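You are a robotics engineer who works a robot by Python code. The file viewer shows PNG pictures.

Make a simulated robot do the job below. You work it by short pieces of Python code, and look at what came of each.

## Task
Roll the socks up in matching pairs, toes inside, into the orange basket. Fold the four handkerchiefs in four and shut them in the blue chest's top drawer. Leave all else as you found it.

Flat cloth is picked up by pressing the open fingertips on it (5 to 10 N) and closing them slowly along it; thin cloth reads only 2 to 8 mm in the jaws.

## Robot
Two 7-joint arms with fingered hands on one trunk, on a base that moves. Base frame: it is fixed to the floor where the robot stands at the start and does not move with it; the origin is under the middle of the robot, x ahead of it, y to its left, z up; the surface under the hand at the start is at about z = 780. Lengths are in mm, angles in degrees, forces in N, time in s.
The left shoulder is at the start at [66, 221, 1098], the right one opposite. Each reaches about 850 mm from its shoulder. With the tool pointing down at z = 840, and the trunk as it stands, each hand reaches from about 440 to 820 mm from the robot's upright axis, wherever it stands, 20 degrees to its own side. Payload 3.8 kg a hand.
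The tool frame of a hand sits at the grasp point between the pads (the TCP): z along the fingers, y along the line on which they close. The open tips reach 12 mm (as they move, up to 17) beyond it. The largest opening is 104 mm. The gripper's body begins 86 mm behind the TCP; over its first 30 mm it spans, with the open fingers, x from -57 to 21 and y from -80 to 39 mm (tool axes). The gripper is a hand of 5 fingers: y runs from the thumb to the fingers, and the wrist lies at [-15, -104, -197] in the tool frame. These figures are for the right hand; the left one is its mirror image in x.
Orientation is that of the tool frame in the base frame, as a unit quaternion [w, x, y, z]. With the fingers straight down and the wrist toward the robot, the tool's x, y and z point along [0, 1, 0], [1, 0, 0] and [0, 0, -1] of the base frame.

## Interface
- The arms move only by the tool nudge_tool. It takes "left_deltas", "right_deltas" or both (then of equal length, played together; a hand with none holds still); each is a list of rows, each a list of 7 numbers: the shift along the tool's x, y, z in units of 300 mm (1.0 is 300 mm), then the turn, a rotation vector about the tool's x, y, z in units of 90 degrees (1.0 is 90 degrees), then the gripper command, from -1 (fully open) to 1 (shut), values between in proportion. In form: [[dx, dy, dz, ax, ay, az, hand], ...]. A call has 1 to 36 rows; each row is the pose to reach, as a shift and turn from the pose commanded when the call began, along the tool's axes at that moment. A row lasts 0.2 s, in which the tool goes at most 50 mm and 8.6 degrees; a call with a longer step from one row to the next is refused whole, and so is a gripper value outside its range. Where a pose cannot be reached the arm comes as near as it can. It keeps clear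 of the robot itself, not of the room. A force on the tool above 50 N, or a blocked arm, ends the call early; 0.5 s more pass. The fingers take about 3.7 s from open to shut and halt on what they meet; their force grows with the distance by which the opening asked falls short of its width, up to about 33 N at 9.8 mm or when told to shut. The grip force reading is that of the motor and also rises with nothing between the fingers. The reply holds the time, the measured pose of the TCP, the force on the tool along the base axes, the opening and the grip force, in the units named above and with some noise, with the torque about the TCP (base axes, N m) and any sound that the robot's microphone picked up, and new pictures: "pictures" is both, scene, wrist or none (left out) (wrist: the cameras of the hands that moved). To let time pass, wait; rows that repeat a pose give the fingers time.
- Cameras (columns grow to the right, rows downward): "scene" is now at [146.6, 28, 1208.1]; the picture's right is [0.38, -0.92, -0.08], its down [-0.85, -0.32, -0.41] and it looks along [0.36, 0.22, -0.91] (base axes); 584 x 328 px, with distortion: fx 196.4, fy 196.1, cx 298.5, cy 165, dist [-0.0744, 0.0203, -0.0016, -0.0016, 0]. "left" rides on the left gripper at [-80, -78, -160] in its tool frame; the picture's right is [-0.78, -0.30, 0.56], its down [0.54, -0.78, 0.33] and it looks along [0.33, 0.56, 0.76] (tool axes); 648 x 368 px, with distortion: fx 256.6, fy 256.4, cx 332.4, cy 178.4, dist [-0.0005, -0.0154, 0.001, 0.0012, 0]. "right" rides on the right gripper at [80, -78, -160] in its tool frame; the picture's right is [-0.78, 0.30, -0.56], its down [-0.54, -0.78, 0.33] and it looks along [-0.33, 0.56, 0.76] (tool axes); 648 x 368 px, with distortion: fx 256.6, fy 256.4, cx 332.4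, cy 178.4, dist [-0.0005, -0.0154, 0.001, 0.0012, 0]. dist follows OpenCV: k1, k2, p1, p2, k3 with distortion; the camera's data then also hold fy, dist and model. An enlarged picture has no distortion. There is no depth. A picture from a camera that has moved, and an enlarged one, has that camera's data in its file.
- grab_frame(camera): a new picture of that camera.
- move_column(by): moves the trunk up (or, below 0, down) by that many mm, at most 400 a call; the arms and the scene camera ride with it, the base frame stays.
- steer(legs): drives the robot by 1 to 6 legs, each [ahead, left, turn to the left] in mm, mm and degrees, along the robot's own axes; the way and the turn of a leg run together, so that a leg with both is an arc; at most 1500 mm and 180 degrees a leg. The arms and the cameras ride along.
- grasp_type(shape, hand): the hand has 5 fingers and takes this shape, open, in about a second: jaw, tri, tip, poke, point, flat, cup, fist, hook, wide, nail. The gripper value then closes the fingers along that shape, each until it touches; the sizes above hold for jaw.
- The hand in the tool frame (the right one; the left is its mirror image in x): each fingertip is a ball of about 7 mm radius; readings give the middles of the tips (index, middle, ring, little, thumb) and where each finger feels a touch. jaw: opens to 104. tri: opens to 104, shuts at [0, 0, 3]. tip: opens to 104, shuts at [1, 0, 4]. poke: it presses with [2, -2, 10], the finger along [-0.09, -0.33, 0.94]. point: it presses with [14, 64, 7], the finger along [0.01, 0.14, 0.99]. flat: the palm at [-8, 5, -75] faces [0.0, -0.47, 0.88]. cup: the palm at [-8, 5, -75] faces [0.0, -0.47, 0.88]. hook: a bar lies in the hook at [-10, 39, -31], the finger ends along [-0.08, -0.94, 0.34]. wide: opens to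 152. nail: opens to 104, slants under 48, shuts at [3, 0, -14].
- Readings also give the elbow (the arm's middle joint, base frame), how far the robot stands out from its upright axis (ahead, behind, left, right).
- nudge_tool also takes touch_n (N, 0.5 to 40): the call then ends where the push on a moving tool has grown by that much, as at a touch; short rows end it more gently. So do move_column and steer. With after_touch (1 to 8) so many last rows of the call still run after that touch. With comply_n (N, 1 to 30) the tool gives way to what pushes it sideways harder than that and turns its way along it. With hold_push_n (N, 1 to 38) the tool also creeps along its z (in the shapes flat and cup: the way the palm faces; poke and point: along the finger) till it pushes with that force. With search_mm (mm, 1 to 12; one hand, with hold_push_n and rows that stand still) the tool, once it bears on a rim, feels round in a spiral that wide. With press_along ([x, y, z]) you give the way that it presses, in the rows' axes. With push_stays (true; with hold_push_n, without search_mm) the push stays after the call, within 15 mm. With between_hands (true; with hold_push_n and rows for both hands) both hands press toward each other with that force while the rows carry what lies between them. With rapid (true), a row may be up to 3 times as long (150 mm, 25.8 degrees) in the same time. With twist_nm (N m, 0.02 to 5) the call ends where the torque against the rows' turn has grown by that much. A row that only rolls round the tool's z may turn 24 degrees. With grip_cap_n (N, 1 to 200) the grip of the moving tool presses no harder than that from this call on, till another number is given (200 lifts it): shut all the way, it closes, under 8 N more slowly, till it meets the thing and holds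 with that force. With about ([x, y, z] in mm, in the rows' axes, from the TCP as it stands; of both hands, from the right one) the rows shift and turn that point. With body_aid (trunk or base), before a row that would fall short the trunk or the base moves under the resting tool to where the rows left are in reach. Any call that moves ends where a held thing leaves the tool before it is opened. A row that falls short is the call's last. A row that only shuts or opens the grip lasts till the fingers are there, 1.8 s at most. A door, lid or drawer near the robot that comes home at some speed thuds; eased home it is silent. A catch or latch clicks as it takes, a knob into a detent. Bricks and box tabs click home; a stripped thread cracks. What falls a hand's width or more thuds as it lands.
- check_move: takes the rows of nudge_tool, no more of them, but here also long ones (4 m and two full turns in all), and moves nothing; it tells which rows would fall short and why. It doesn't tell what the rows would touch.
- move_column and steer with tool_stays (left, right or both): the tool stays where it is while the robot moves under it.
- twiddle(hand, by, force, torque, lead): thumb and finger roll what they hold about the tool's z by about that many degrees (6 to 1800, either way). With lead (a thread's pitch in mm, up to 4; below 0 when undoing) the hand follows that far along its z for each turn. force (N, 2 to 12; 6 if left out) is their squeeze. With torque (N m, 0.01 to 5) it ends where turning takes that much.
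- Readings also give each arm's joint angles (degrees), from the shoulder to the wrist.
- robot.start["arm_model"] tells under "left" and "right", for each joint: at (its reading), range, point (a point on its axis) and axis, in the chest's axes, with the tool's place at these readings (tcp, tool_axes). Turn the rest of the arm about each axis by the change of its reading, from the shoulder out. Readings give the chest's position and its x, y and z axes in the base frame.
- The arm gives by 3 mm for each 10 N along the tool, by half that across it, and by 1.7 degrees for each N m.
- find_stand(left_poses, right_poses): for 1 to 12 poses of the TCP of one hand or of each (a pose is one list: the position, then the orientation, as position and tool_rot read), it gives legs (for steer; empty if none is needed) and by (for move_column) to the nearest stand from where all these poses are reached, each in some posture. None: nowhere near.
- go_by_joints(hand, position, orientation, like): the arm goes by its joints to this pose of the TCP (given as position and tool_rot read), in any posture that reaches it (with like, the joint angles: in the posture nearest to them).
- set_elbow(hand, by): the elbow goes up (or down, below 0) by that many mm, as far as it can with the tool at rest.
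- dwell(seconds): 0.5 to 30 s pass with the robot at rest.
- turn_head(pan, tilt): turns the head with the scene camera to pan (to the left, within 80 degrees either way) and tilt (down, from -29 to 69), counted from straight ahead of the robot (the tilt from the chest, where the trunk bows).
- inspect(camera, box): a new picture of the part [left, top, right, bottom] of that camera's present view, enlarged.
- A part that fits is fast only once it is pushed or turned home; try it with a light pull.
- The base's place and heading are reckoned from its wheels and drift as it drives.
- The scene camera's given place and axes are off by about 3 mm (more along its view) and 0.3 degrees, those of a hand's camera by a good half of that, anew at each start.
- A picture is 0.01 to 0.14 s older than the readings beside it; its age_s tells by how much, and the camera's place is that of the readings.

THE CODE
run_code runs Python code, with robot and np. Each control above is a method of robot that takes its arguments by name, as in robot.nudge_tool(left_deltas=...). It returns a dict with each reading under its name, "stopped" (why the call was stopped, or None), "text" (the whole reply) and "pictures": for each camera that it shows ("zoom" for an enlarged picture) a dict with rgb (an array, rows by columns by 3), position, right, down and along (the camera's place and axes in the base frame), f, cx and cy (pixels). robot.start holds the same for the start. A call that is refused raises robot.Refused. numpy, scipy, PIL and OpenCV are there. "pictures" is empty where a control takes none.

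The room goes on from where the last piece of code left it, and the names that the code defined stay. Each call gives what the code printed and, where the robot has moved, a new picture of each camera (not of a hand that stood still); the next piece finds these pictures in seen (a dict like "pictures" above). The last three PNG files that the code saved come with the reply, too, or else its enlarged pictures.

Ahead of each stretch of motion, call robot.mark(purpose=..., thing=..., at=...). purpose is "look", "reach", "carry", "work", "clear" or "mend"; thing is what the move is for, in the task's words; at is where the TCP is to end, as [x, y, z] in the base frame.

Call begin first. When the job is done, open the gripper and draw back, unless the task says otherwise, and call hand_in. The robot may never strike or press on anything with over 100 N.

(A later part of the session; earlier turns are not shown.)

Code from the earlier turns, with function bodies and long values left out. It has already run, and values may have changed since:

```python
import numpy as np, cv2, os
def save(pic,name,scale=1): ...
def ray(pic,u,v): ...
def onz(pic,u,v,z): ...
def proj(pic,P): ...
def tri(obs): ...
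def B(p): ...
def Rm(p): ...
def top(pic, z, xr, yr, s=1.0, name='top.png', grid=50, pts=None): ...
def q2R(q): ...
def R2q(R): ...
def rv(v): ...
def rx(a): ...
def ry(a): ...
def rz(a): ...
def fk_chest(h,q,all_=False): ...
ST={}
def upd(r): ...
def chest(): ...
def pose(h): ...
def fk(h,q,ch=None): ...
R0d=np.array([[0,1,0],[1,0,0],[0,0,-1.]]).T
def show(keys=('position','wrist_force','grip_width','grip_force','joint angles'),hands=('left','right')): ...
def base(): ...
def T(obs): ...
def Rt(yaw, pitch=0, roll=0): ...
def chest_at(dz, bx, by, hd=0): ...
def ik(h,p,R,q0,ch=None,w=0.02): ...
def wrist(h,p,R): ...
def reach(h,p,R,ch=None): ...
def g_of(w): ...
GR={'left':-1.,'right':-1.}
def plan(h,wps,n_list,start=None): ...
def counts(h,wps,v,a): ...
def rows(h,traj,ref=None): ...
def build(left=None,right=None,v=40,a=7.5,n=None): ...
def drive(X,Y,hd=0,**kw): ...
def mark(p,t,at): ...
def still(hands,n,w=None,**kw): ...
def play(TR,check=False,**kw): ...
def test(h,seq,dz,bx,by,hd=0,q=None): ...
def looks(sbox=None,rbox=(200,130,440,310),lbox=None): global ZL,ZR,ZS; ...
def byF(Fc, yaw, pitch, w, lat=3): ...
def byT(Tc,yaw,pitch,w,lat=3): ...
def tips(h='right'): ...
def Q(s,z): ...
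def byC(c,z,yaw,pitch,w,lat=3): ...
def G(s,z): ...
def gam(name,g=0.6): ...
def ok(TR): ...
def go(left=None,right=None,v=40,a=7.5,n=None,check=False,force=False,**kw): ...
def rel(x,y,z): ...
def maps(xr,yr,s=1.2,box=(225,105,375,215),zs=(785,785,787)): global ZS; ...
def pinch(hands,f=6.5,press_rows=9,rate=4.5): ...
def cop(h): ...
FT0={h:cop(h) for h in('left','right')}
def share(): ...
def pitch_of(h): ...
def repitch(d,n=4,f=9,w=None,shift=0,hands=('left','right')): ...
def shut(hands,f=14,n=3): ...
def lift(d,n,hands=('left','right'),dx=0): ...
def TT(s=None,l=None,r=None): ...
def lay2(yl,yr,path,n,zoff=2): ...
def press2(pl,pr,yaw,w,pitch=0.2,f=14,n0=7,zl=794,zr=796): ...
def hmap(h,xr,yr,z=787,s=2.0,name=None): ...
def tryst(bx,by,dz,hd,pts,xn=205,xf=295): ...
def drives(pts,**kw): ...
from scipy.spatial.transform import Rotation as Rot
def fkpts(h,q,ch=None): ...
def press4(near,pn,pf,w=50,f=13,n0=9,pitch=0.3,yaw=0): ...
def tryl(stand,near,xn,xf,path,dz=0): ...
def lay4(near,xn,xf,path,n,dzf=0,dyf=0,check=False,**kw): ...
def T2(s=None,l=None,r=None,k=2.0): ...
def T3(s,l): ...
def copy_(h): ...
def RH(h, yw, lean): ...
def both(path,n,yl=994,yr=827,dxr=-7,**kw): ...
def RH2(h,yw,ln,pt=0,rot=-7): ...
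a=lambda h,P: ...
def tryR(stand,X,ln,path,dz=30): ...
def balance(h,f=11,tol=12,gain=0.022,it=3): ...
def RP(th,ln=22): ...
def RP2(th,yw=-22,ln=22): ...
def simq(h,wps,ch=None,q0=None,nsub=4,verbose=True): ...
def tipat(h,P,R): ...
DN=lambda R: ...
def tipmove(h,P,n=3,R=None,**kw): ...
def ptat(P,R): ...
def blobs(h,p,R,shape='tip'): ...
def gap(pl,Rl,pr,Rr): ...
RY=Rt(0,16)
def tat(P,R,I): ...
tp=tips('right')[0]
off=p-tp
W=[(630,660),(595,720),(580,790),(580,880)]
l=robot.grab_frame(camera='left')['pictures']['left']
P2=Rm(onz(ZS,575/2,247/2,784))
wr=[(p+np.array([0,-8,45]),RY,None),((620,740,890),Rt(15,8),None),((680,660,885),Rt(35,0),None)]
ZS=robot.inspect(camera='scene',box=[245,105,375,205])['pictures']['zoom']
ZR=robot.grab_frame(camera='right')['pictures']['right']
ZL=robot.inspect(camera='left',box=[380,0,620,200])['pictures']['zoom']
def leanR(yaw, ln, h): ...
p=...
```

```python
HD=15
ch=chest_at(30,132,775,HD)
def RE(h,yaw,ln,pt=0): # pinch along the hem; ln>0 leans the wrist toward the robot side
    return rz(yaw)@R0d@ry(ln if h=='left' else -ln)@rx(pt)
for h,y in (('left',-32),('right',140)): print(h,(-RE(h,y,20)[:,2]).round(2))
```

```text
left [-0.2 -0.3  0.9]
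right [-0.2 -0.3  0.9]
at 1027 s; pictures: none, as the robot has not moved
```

```python
BX,BY=132,775
def Lc(x,y,z): return np.array([BX,BY,0.])+rz(HD)@np.array([x,y,0.])+np.array([0,0,z])
def both(x,yc,z,sep,ln,rot=0,w=None):
    c=Lc(x,yc,z); d=rz(HD+rot)@np.array([0,sep/2,0.])
    return (c+d,RE('left',HD+rot-90,ln),w),(c-d+np.array([0,0,2]),RE('right',HD+rot+90,ln),w)
pl=(np.array([588,863,795.]),RE('left',-32,8)); pr=(np.array([735,749,797.]),RE('right',140,14))
print('gap',gap(*pl,*pr))
q0l=ik('left',*pose('left'),ST['left_joint angles'],ch)[0]; q0r=ik('right',*pose('right'),ST['right_joint angles'],ch)[0]
seq=[both(570,-60,900,170,20,25),both(600,-20,1000,170,35,8),both(640,0,1080,170,45),both(640,0,1030,170,45),both(520,0,925,170,40),both(500,0,900,170,30),both(560,0,860,170,20),both(630,0,800,170,10)]
simq('left',[pose('left'),pl]+[s_[0] for s_ in seq],ch,q0l); simq('right',[pose('right'),pr]+[s_[1] for s_ in seq],ch,q0r);
print([gap(a_[0],a_[1],b_[0],b_[1])[0] for a_,b_ in seq])
```

```text
gap [(np.float64(48.0), 10, 10), (np.float64(59.0), 9, 10), (np.float64(61.0), 9, 9), (np.float64(61.0), 10, 9)]
left [ 585. 1040.  895.] err 0.0 0.0 q [ 49.  49. -38. 116.  61. -73.   8.] elbow [ 220. 1244.  989.] wrist [ 496. 1098. 1092.]
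left [588. 863. 795.] err 0.0 0.0 q [ 48.  25. -61. 111.  28. -73.  18.] elbow [ 279. 1149.  924.] wrist [493. 908. 992.]
left [643. 930. 900.] err 0.0 0.0 q [ 62.  31. -54. 109.  48. -73. -10.] elbow [ 306. 1186.  984.] wrist [ 535.  975. 1090.]
left [ 684.  989. 1000.] err 0.0 0.0 q [ 70.  37. -47. 105.  63. -69. -40.] elbow [ 306. 1214. 1027.] wrist [ 550. 1046. 1170.]
left [ 728. 1023. 1080.] err 0.0 0.0 q [ 77.  35. -43.  94.  72. -68. -59.] elbow [ 324. 1211. 1057.] wrist [ 577. 1090. 1230.]
left [ 728. 1023. 1030.] err 0.0 0.0 q [ 71.  37. -44.  96.  70. -63. -61.] elbow [ 309. 1214. 1034.] wrist [ 577. 1090. 1180.]
left [612. 992. 925.] err 0.0 0.0 q [ 52.  52. -45. 122.  62. -55. -47.] elbow [ 218. 1250.  998.] wrist [ 474. 1063. 1086.]
left [593. 987. 900.] err 0.0 0.0 q [ 52.  51. -46. 120.  68. -60. -46.] elbow [ 222. 1247.  996.] wrist [ 483. 1065. 1078.]
left [ 651. 1002.  860.] err 0.0 0.0 q [ 58.  39. -49.  97.  76. -66. -56.] elbow [ 275. 1214.  986.] wrist [ 572. 1089. 1050.]
left [ 719. 1020.  800.] err 0.0 0.0 q [ 67.  22. -51.  58.  82. -71. -73.] elbow [ 345. 1150.  996.] wrist [ 673. 1116.  997.]
right [681. 661. 883.] err 0.0 0.0 q [ 41.  69. -34. 119.  62. -64.  22.] elbow [ 394.  340. 1043.] wrist [ 606.  589. 1081.]
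right [735. 749. 797.] err 0.0 0.0 q [  64.   30.  -46.   58.   91.  -93. -113.] elbow [498. 512. 997.] wrist [794. 657. 992.]
right [753. 799. 902.] err 0.0 0.0 q [ 69.  30. -42.  68.  91. -89. -95.] elbow [ 508.  513. 1018.] wrist [ 779.  685. 1092.]
right [ 750.  833. 1002.] err 0.0 0.0 q [ 67.  36. -38.  93.  80. -74. -70.] elbow [ 500.  483. 1019.] wrist [ 698.  697. 1172.]
right [ 772.  859. 1082.] err 0.0 0.0 q [ 75.  32. -39.  94.  69. -71. -61.] elbow [ 516.  504. 1046.] wrist [ 675.  724. 1232.]
right [ 772.  859. 1032.] err 0.0 0.0 q [ 69.  34. -40.  96.  67. -66. -62.] elbow [ 504.  493. 1021.] wrist [ 675.  724. 1182.]
right [656. 827. 927.] err 0.0 0.0 q [ 47.  48. -39. 122.  60. -59. -49.] elbow [438. 416. 980.] wrist [ 572.  697. 1088.]
right [637. 822. 902.] err 0.0 0.0 q [ 48.  47. -40. 120.  66. -64. -47.] elbow [440. 420. 978.] wrist [ 581.  699. 1080.]
right [695. 838. 862.] err 0.0 0.0 q [ 55.  36. -44.  97.  73. -69. -57.] elbow [470. 474. 973.] wrist [ 670.  723. 1052.]
right [763. 856. 802.] err 0.0 0.0 q [ 65.  20. -46.  59.  78. -73. -73.] elbow [501. 562. 989.] wrist [771. 750. 999.]
[(np.float64(32.0), 10, 10), (np.float64(32.0), 10, 10), (np.float64(32.0), 10, 10), (np.float64(32.0), 10, 10), (np.float64(32.0), 10, 10), (np.float64(32.0), 10, 10), (np.float64(32.0), 10, 10), (np.float64(32.0), 10, 10)]
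at 1027 s; pictures: none, as the robot has not moved
```

```python
mark('reach','yellow handkerchief: both corners of the free hem',(735,749,797))
r=upd(robot.steer(legs=[[0,0,15.0]],tool_stays='both')); print(r['stopped'],base())
RLp=RE('left',-32,8); RRp=RE('right',140,14)
wl=[((585,930,870),RE('left',-28,4),36),((588,864,822),RLp,36)]
wr=[((725,715,870),RE('right',95,8),36),((735,749,826),RRp,36)]
simq('left',wl); simq('right',wr)
r=go(left=wl,right=wr,n=[8,6])
show()
ZS=robot.inspect(camera='scene',box=[280,110,420,220])['pictures']['zoom']; save(ZS,'s.png',2)
ZR=robot.inspect(camera='right',box=[200,110,440,320])['pictures']['zoom']; save(ZR,'r.png',2)
ZL=robot.inspect(camera='left',box=[240,100,480,310])['pictures']['zoom']; save(ZL,'l.png',2)
```

```text
None [132.6 779.9  15.1]
left [585. 930. 870.] err 0.0 0.0 q [ 51.  33. -50. 117.  42. -79.  17.] elbow [ 269. 1192.  952.] wrist [ 493.  980. 1068.]
left [588. 864. 822.] err 0.0 0.0 q [ 50.  24. -60. 112.  30. -76.  18.] elbow [ 288. 1151.  932.] wrist [ 493.  909. 1019.]
right [725. 715. 870.] err 0.0 0.0 q [ 54.  47. -36.  89.  87. -78. -58.] elbow [456. 429. 998.] wrist [ 722.  610. 1067.]
right [735. 749. 826.] err 0.0 0.0 q [  65.   31.  -44.   60.   91.  -96. -110.] elbow [ 498.  513. 1003.] wrist [ 794.  657. 1021.]
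  >> ['stops so far: 1']
t 1033.0 stopped None base [132.6 779.9  15. ] chest [ 146.2  784.1 1136.5] tilt 9.2 travel [-210.0, 246.0]
left [587.8 863.8 821.9] z [0.07, 0.12, -0.99] y [0.85, -0.53, 0.0] F [ 0.1 -0.3  0.8] w 35.8 gf 0.1 q [49.9, 24.0, -59.2, 112.4, 30.0, -76.5, 18.1]
right [735.3 748.6 826.6] z [0.15, 0.19, -0.97] y [-0.76, 0.64, 0.0] F [-0.5  0.1  1.1] w 35.0 gf 0.0 q [65.4, 31.0, -43.4, 59.8, 91.2, -96.4, -110.2]
at 1033 s; pictures: scene, right, left, s.png, r.png, l.png
```

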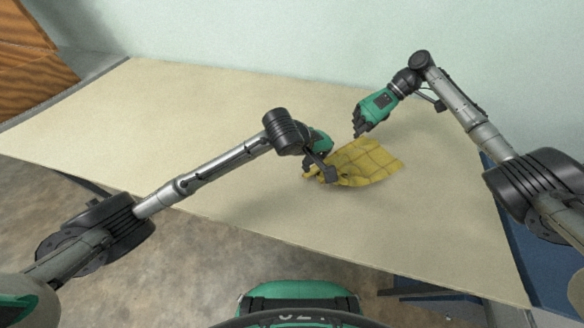

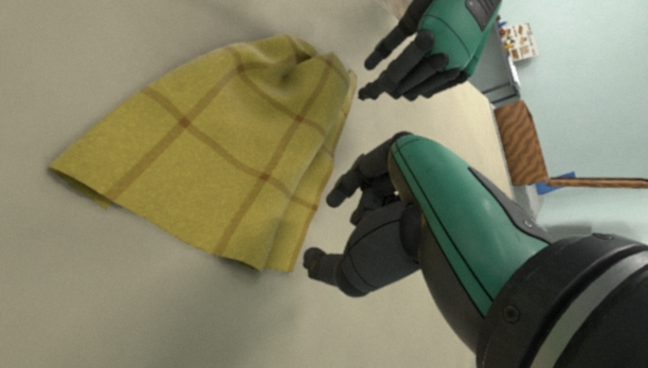

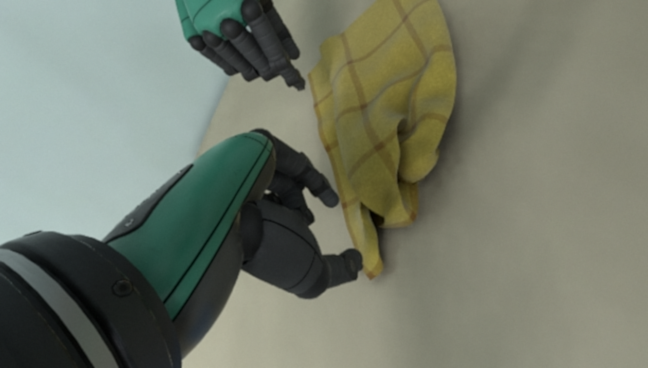

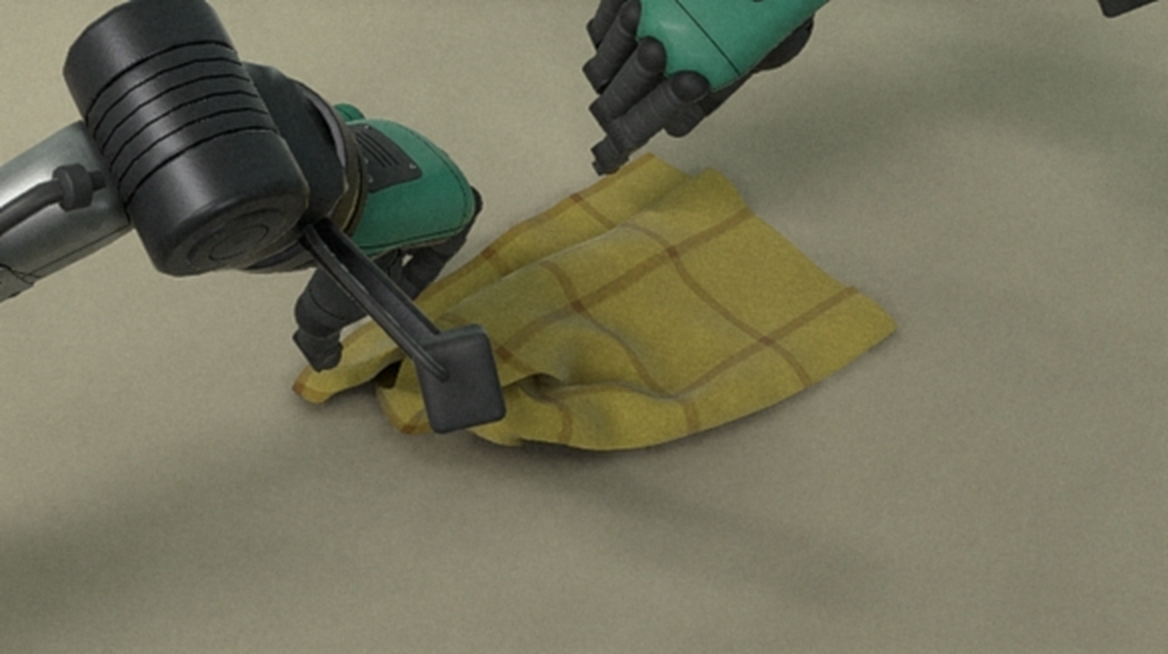

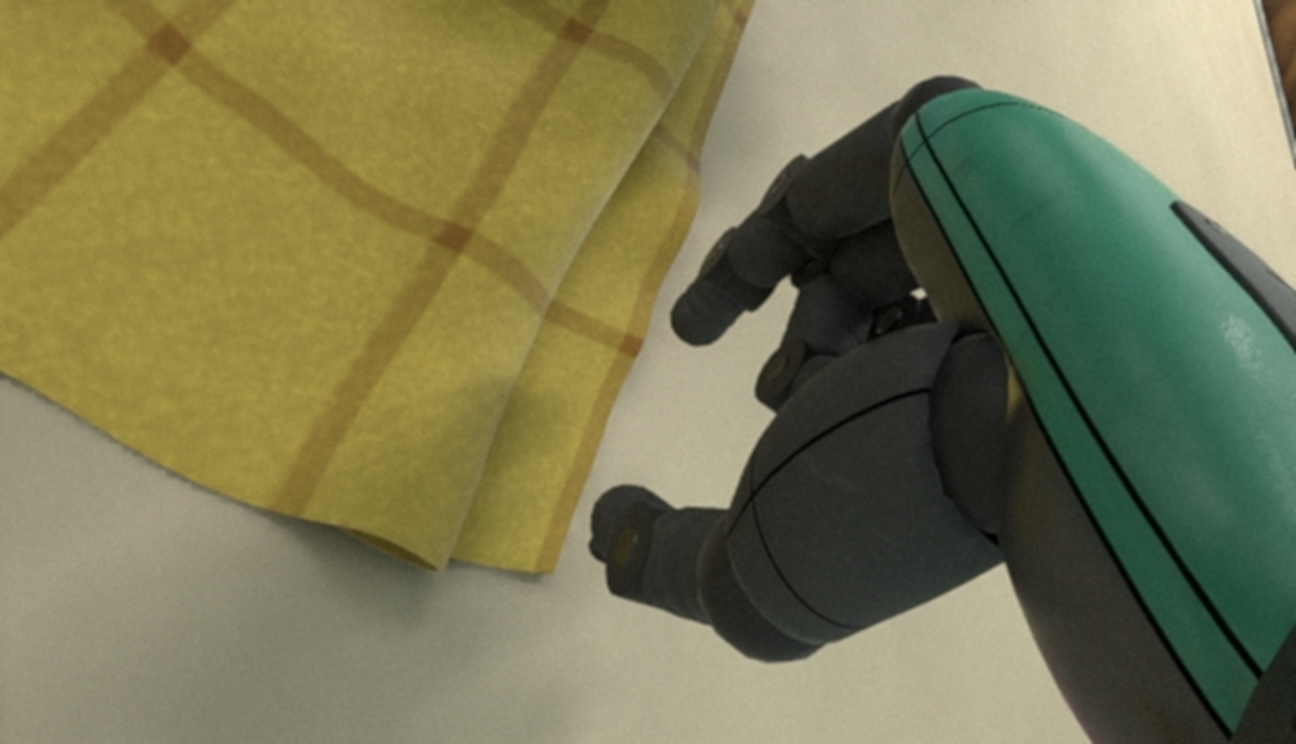

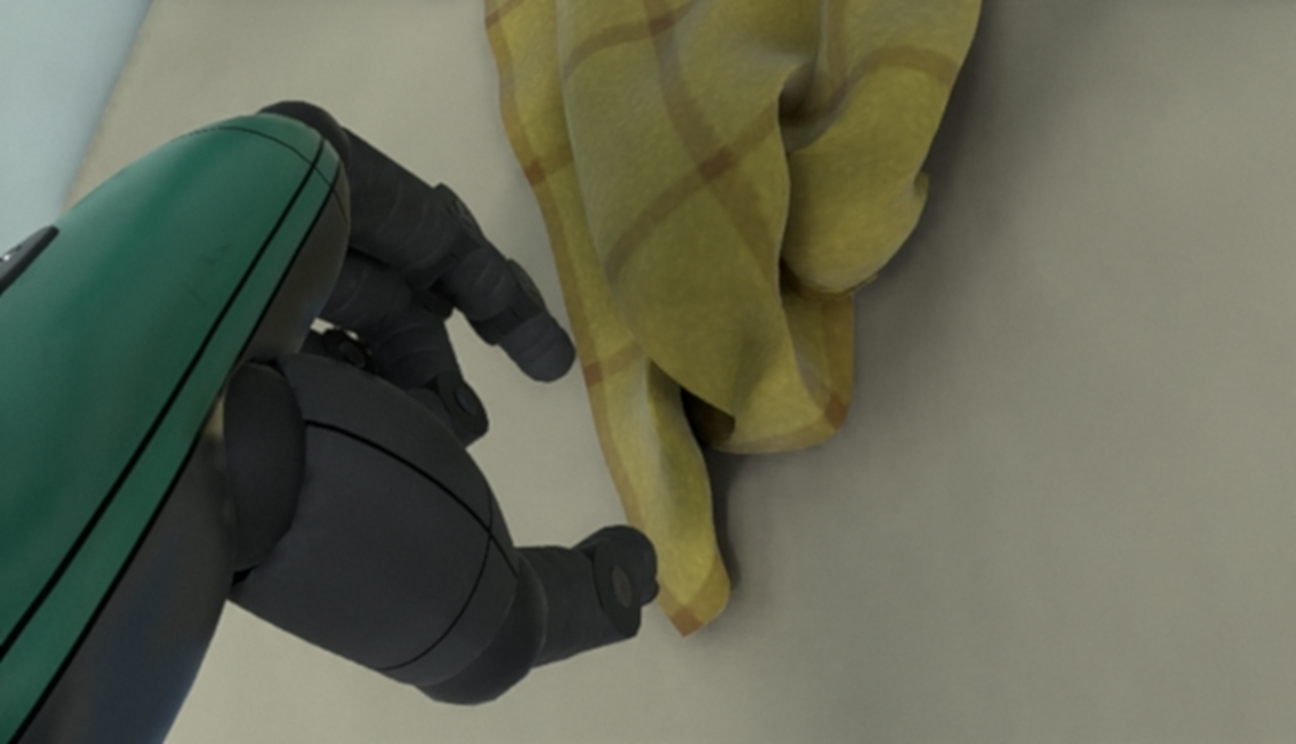

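```python
for h,Z,zt in (('left',ZL,783),('right',ZR,786)):
    t=tips(h)[[0,4]]; t2=t.copy(); t2[:,2]=zt+2
    print(h,t.round(0).tolist(),(proj(Z,B(t))*2).round(0).tolist(),(proj(Z,B(t2))*2).round(0).tolist())
print('P1',T2(s=(292,387),l=(684,636)),[Rm(onz(ZL,u/2,v/2,z)).round(0) for u,v,z in [(684,636,788),(586,378,788),(625,510,788),(729,605,786)]])
print('P2',T2(s=(649,153),r=(554,573)),T2(s=(570,195),r=(643,350)),[Rm(onz(ZR,u/2,v/2,z)).round(0) for u,v,z in [(554,573,793),(643,350,795),(452,558,788),(443,571,806)]])
```

```text
left [[609.0, 850.0, 818.0], [565.0, 878.0, 819.0]] [[550.0, 359.0], [625.0, 575.0]] [[636.0, 384.0], [716.0, 579.0]]
right [[718.0, 765.0, 823.0], [756.0, 732.0, 824.0]] [[693.0, 321.0], [617.0, 528.0]] [[595.0, 339.0], [511.0, 526.0]]
P1 ([562.0, 890.0, 792.0], [0.5, 0.5]) [array([564., 891., 788.]), array([622., 856., 788.]), array([593., 877., 788.]), array([559., 880., 786.])]
P2 ([766.0, 735.0, 794.0], [1.5, 1.5]) ([722.0, 774.0, 794.0], [1.0, 1.0]) [array([768., 738., 793.]), array([722., 775., 795.]), array([758., 716., 788.]), array([756., 703., 806.])]
at 1033 s; pictures: none, as the robot has not moved
```

```python
for h in ('left','right'): FT0[h]=cop(h)
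r=go(left=[((589,865,803),RLp,None),((589,865,794),RLp,None)],right=[((734,752,806),RRp,None),((734,752,796.5),RRp,None)],n=[2,2])
r=still(['left','right'],4,hold_push_n=11)
for h in ('left','right'): print(h,np.round(copy_(h),1),tips(h)[[0,4]].round(1).tolist(),ST[h+'_grip_width'])
ZR=robot.inspect(camera='right',box=[200,110,440,320])['pictures']['zoom']; save(ZR,'r.png',1.5)
ZL=robot.inspect(camera='left',box=[240,100,480,310])['pictures']['zoom']; save(ZL,'l.png',1.5)
```

```text
>> ['left_touch: [[-3.4, 26.9, 12.5], -, -, -, -]', 'stops so far: 1']
  >> ['left_touch: [[-3.2, 26.2, 11.8], -, -, -, [-4.2, -30.1, 12.4]]', 'right_touch: [[2.9, 26.9, 11.9], -, -, -, [3.8, -29.7, 12.1]]', 'stops so far: 1']
left [11.  16.6] [[610.5, 853.4, 791.3], [567.2, 879.1, 792.5]] 34.8
right [ 9.5 -7.7] [[715.8, 769.5, 791.9], [754.5, 736.1, 793.3]] 34.2
at 1036 s; pictures: scene, right, left, r.png, l.png
```

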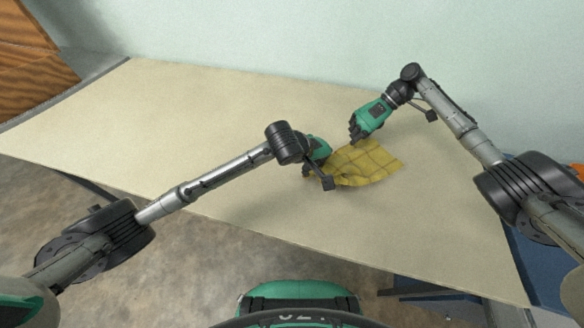

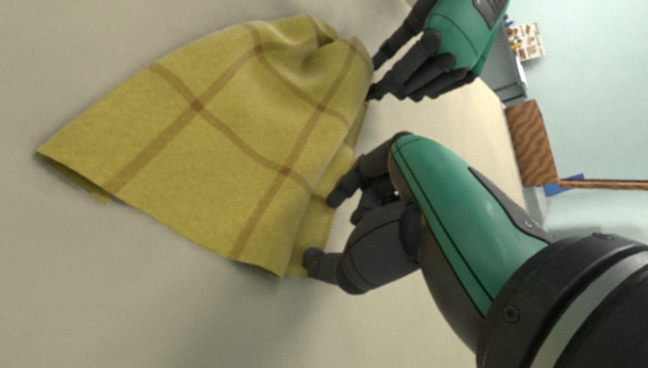

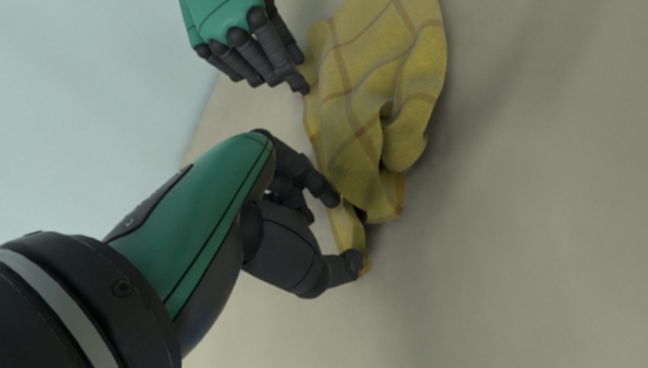

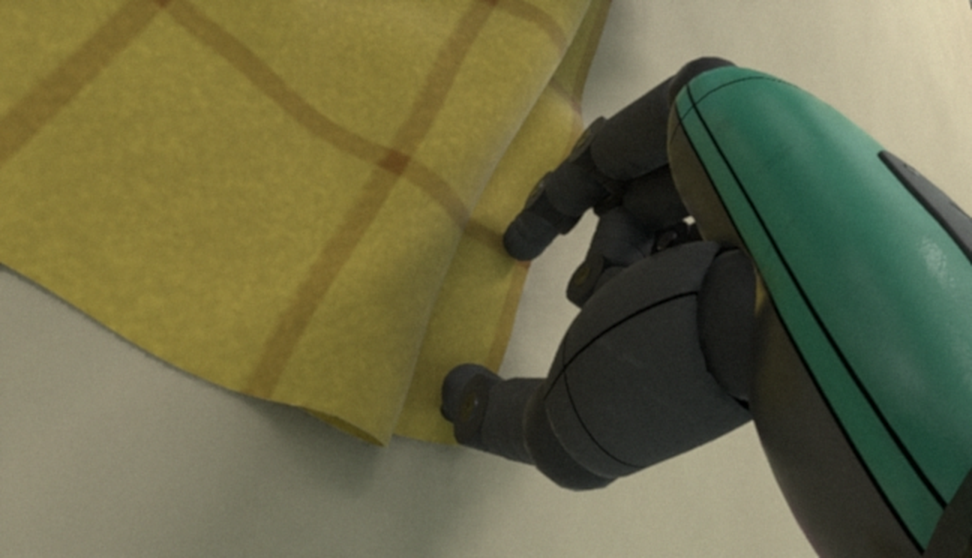

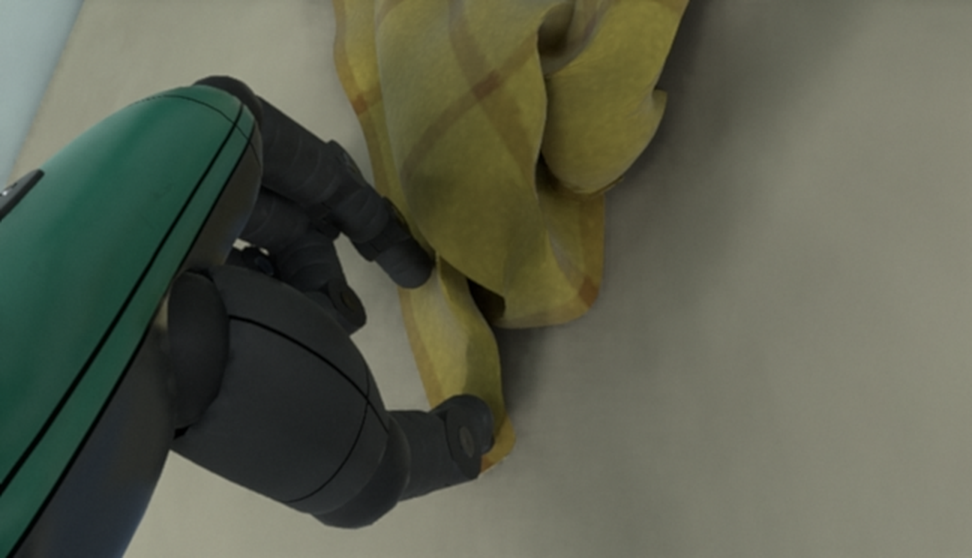

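```python
balance('left',11,8,0.014,1)
def pinch2(hands,ease,f=11,cap=18,n=8):
    TR={}
    for h in hands:
        p,R=pose(h); g0=GR[h]; d=R[:,1].copy(); d[2]=0; d/=np.linalg.norm(d)
        w0=ST[h+'_grip_width']
        TR[h]=[(p+d*ease*min(1,(i+1)/(n-1)),R,g_of(max(0,w0*(1-(i+1)/(n-1)))) if i<n-1 else 1.0) for i in range(n)]+[(p+d*ease,R,1.0)]*2
    r=play(TR,hold_push_n=f,grip_cap_n=cap)
    for h in hands: print(h,ST[h+'_grip_width'],ST[h+'_grip_force'],np.round(copy_(h),1),pose(h)[0])
    return r
r=pinch2(['left','right'],16)
print(r['stopped'])
ZR=robot.inspect(camera='right',box=[200,110,440,320])['pictures']['zoom']; save(ZR,'r.png',1.5)
ZL=robot.inspect(camera='left',box=[240,100,480,310])['pictures']['zoom']; save(ZL,'l.png',1.5)
ZS=robot.inspect(camera='scene',box=[280,110,420,220])['pictures']['zoom']; save(ZS,'s.png',2)
```

```text
>> ['left_touch: [-, -, -, -, [-2.7, -28.3, 11.8]]', 'right_touch: [[4.1, 26.4, 11.9], -, -, -, [4.4, -29.5, 11.7]]', 'stops so far: 1']
  bal [  9.4 -25.1] 35.1 None
  >> ['stops so far: 1', 'stopped in row 9 (left hand): the held thing left the tool; the commanded pose is now the measured one']
left 0.0 0.0 [ 5.9 -3.3] [603.  856.  794.1]
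right 11.9 18.0 [  0.9 -19. ] [724.5 764.  795.5]
stopped in row 9 (left hand): the held thing left the tool; the commanded pose is now the measured one
at 1040 s; pictures: scene, right, left, r.png, l.png, s.png
```

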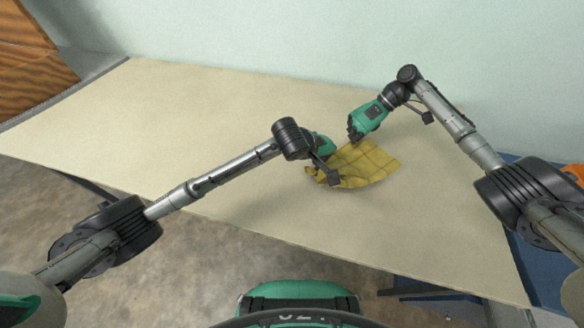

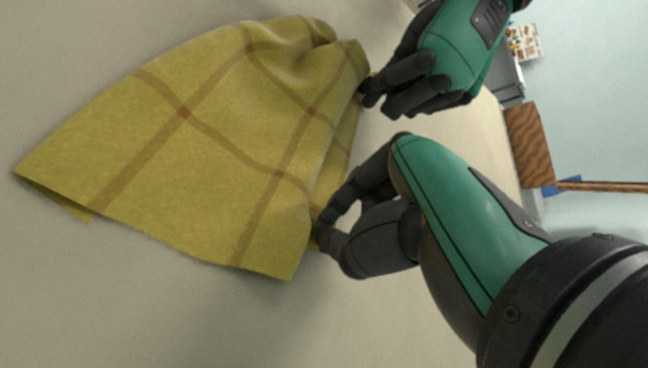

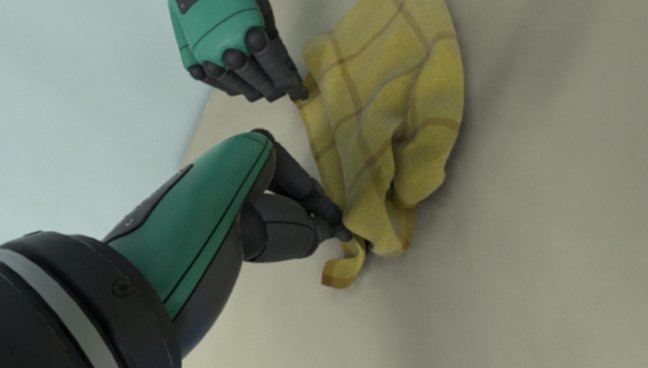

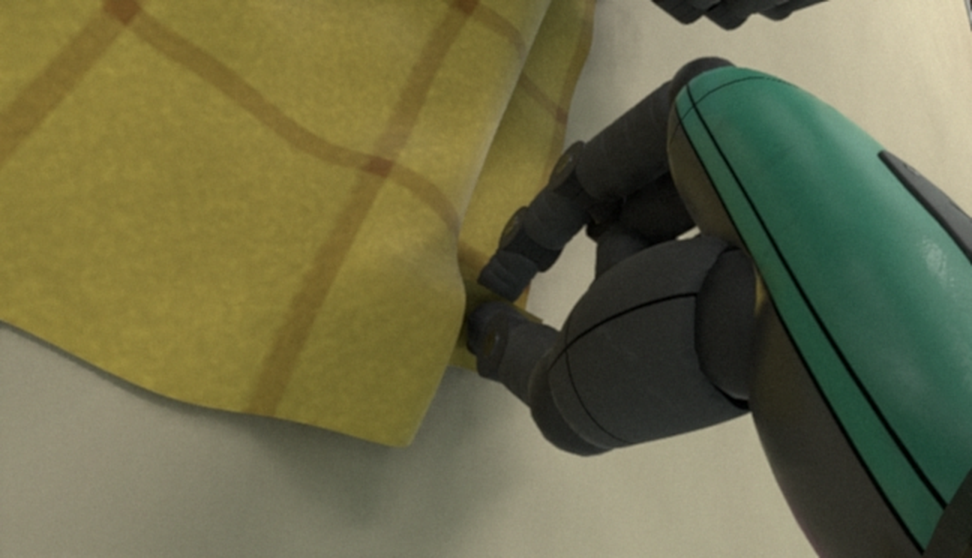

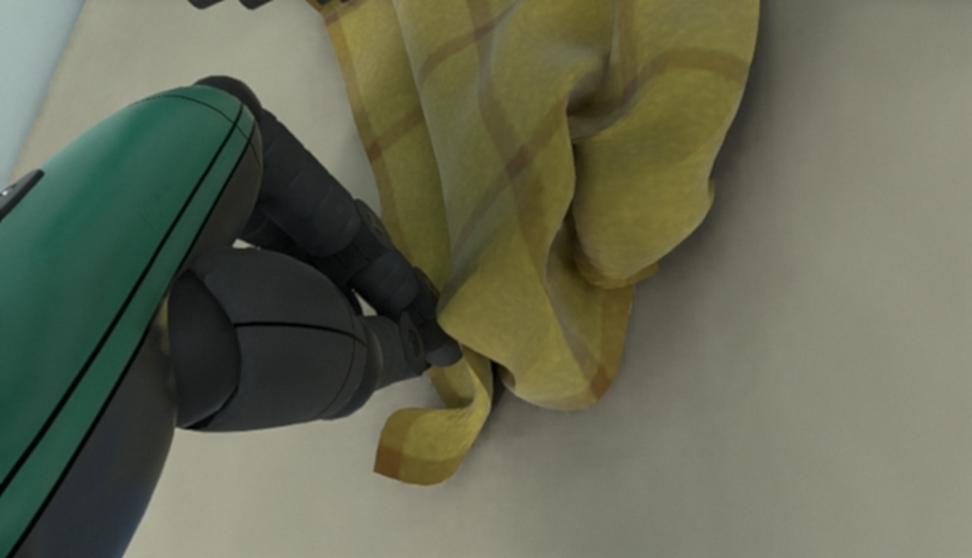

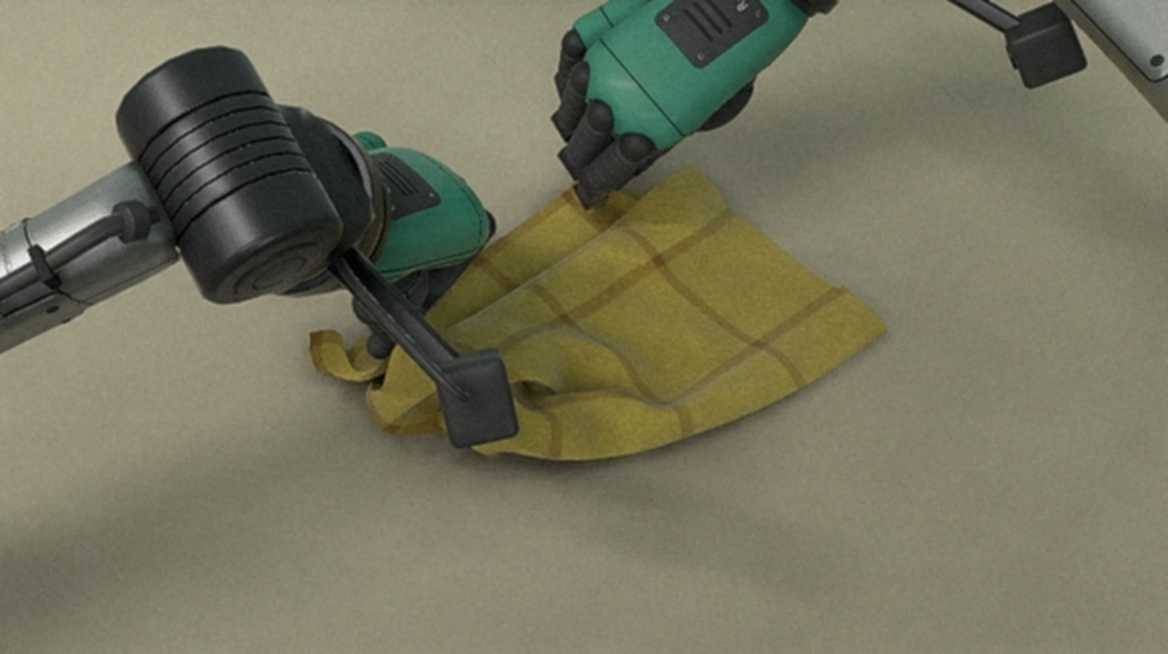

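```python
print(ST['left_fingertips'],ST['right_fingertips'])
GR['right']=1.0; GR['left']=g_of(0)
mark('mend','yellow handkerchief: left corner',(590,868,820))
p,R=pose('left')
r=go(left=[(p+np.array([1,3,8]),RLp,20),(p+np.array([-8,16,34]),RLp,40)],n=[3,4])
show()
ZR=robot.inspect(camera='right',box=[240,0,440,150])['pictures']['zoom']; save(ZR,'r.png',2)
ZL=robot.inspect(camera='left',box=[280,130,480,310])['pictures']['zoom']; save(ZL,'l.png',2)
ZS=robot.inspect(camera='scene',box=[285,140,365,200])['pictures']['zoom']; save(ZS,'s.png',2)
```

```text
[[-2.2, -3.4, 2.0], [8.3, -3.9, -47.7], [24.9, -6.9, -55.7], [36.7, -7.6, -61.9], [6.3, 0.7, 1.3]] [[4.3, 5.6, 2.2], [-7.7, -2.0, -59.1], [-25.4, -3.6, -65.7], [-36.8, -4.8, -70.2], [1.0, -7.1, 1.3]]
  >> ['stops so far: 1']
t 1042.0 stopped None base [132.6 779.9  15. ] chest [ 145.6  784.2 1136.5] tilt 9.1 travel [-210.0, 247.0]
left [595.3 872.1 823.7] z [0.07, 0.12, -0.99] y [0.85, -0.53, -0.0] F [ 0.2 -0.3  0.6] w 37.6 gf 0.0 q [50.4, 24.1, -58.1, 111.0, 31.6, -76.2, 16.0]
right [724.9 763.9 795.6] z [0.17, 0.19, -0.97] y [-0.77, 0.64, -0.01] F [-1.2  0.4  4.2] w 8.2 gf 17.8 q [62.1, 29.6, -43.8, 60.8, 89.3, -93.0, -111.0]
at 1042 s; pictures: scene, left, r.png, l.png, s.png
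```

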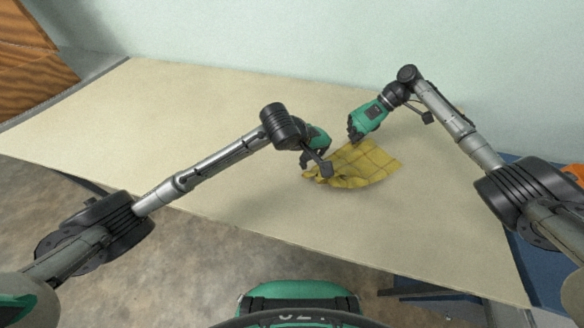

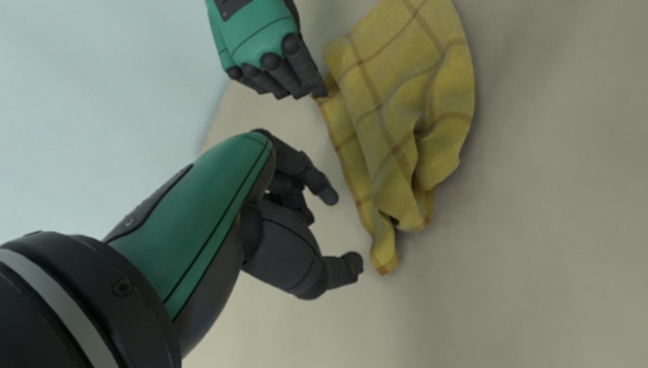

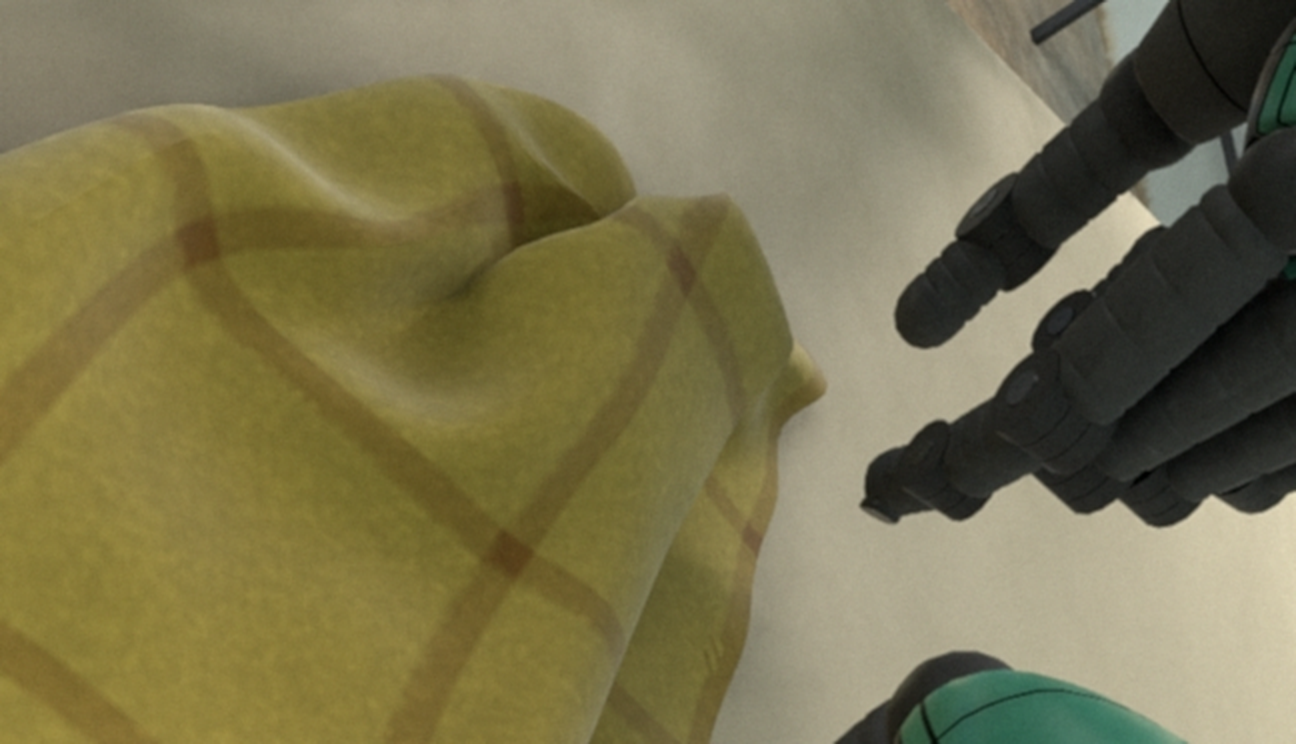

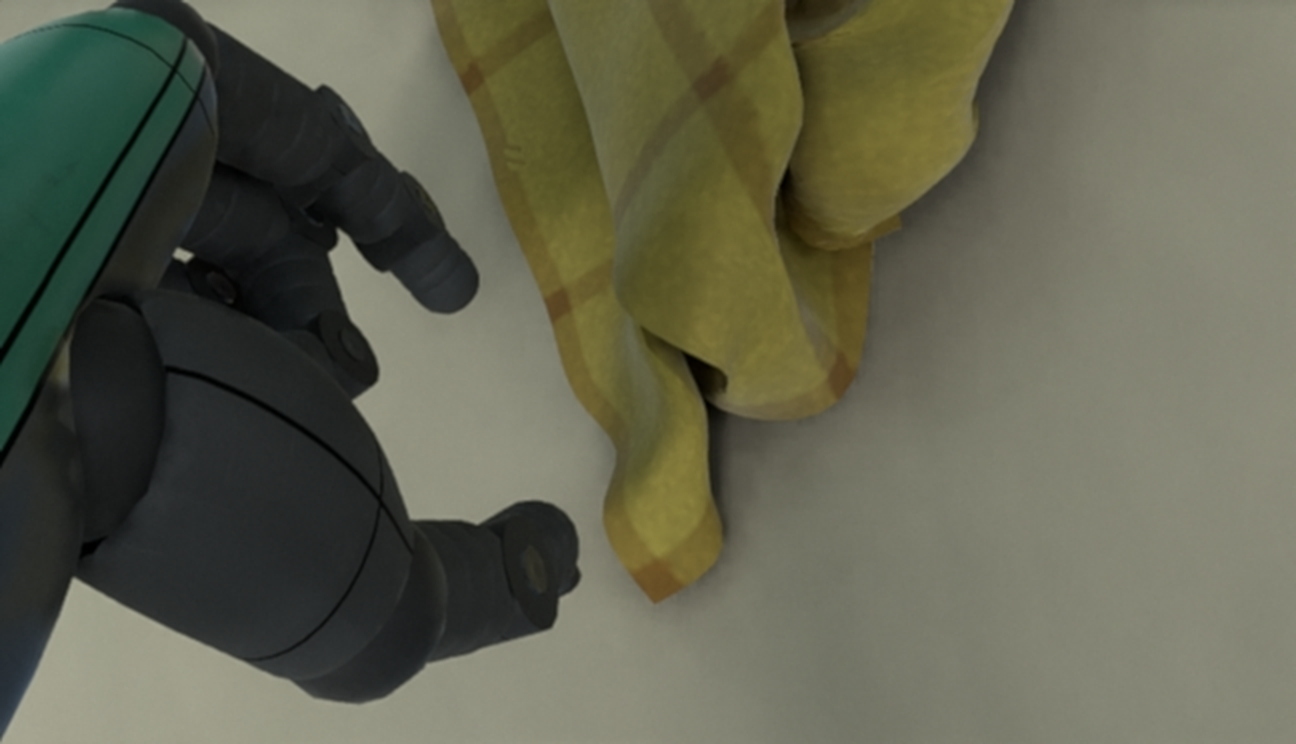

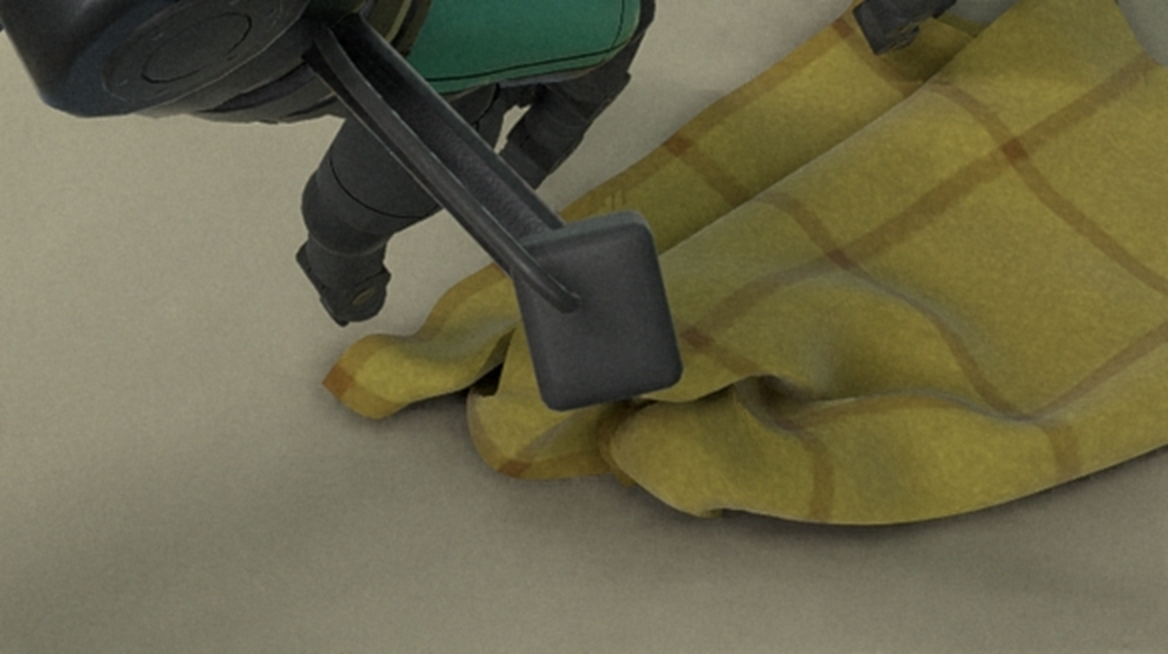

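```python
for nm,s_,l_ in [('tip',(322,384),(657,603)),('hump',(365,336),(604,512)),('kink',(378,419),(722,555)),('valley',(420,330),(613,440)),('hem2',(445,292),(575,395)),('pleat',(468,410),(720,400))]:
    print(nm,T2(s=s_,l=l_))
RLq=Rt(48,0)
wl=[((585,880,835),Rt(5,0),34),((577,878,828),RLq,32),((577,878,797),RLq,32)]
simq('left',wl); print([gap(w_[0],w_[1],*pose('right'))[0] for w_ in wl])
```

```text
tip ([564.0, 891.0, 790.0], [0.7, 0.7])
hump ([583.0, 884.0, 788.0], [0.8, 0.8])
kink ([554.0, 874.0, 796.0], [1.3, 1.3])
valley ([585.0, 870.0, 793.0], [0.8, 0.8])
hem2 ([592.0, 865.0, 802.0], [0.3, 0.3])
pleat ([585.0, 856.0, 761.0], [1.9, 1.9])
left [585. 880. 835.] err 0.0 0.0 q [ 45.  17. -55. 114.  12. -94.  50.] elbow [ 282. 1117.  907.] wrist [ 480.  886. 1032.]
left [577. 878. 828.] err 0.0 0.0 q [  32.   -6.  -48.  103.  -26. -114.   67.] elbow [266. 990. 873.] wrist [ 496.  810. 1025.]
left [577. 878. 797.] err 0.0 0.0 q [  30.   -5.  -48.  101.  -26. -110.   70.] elbow [254. 994. 867.] wrist [496. 810. 994.]
[(np.float64(80.0), 10, 10), (np.float64(98.0), 0, 6), (np.float64(79.0), 0, 6)]
at 1042 s; pictures: none, as the robot has not moved
```

```python
for z in (786,793,800): print(z,[Rm(onz(ZL,u/2,v/2,z)).round(0)[:2].tolist() for u,v in [(657,603),(604,512),(722,555),(708,450),(613,440),(720,408)]])
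RLq=Rt(28,0)
r=go(left=[((580,879,826),Rt(0,0),32),((571,879,816),RLq,32)],n=[4,4])
ZL=robot.inspect(camera='left',box=[280,150,460,310])['pictures']['zoom']; save(ZL,'l.png',2)
ZS=robot.inspect(camera='scene',box=[285,140,365,200])['pictures']['zoom']; save(ZS,'s.png',2)
t=tips('left')[[0,4]]; t2=t.copy(); t2[:,2]=790
print(t.round(0).tolist(),(proj(ZL,B(t2))*2).round(0).tolist(),(proj(ZS,B(t2))*2).round(0).tolist())
```

```text
786 [[566.0, 893.0], [585.0, 885.0], [559.0, 878.0], [571.0, 863.0], [590.0, 872.0], [572.0, 855.0]]
793 [[563.0, 890.0], [580.0, 883.0], [556.0, 876.0], [567.0, 862.0], [586.0, 870.0], [569.0, 854.0]]
800 [[559.0, 888.0], [576.0, 881.0], [553.0, 874.0], [564.0, 860.0], [581.0, 869.0], [565.0, 853.0]]
  >> ['stops so far: 1']
[[592.0, 890.0, 813.0], [550.0, 867.0, 813.0]] [[528.0, 281.0], [623.0, 523.0]] [[350.0, 294.0], [397.0, 444.0]]
at 1045 s; pictures: scene, left, l.png, s.png
```

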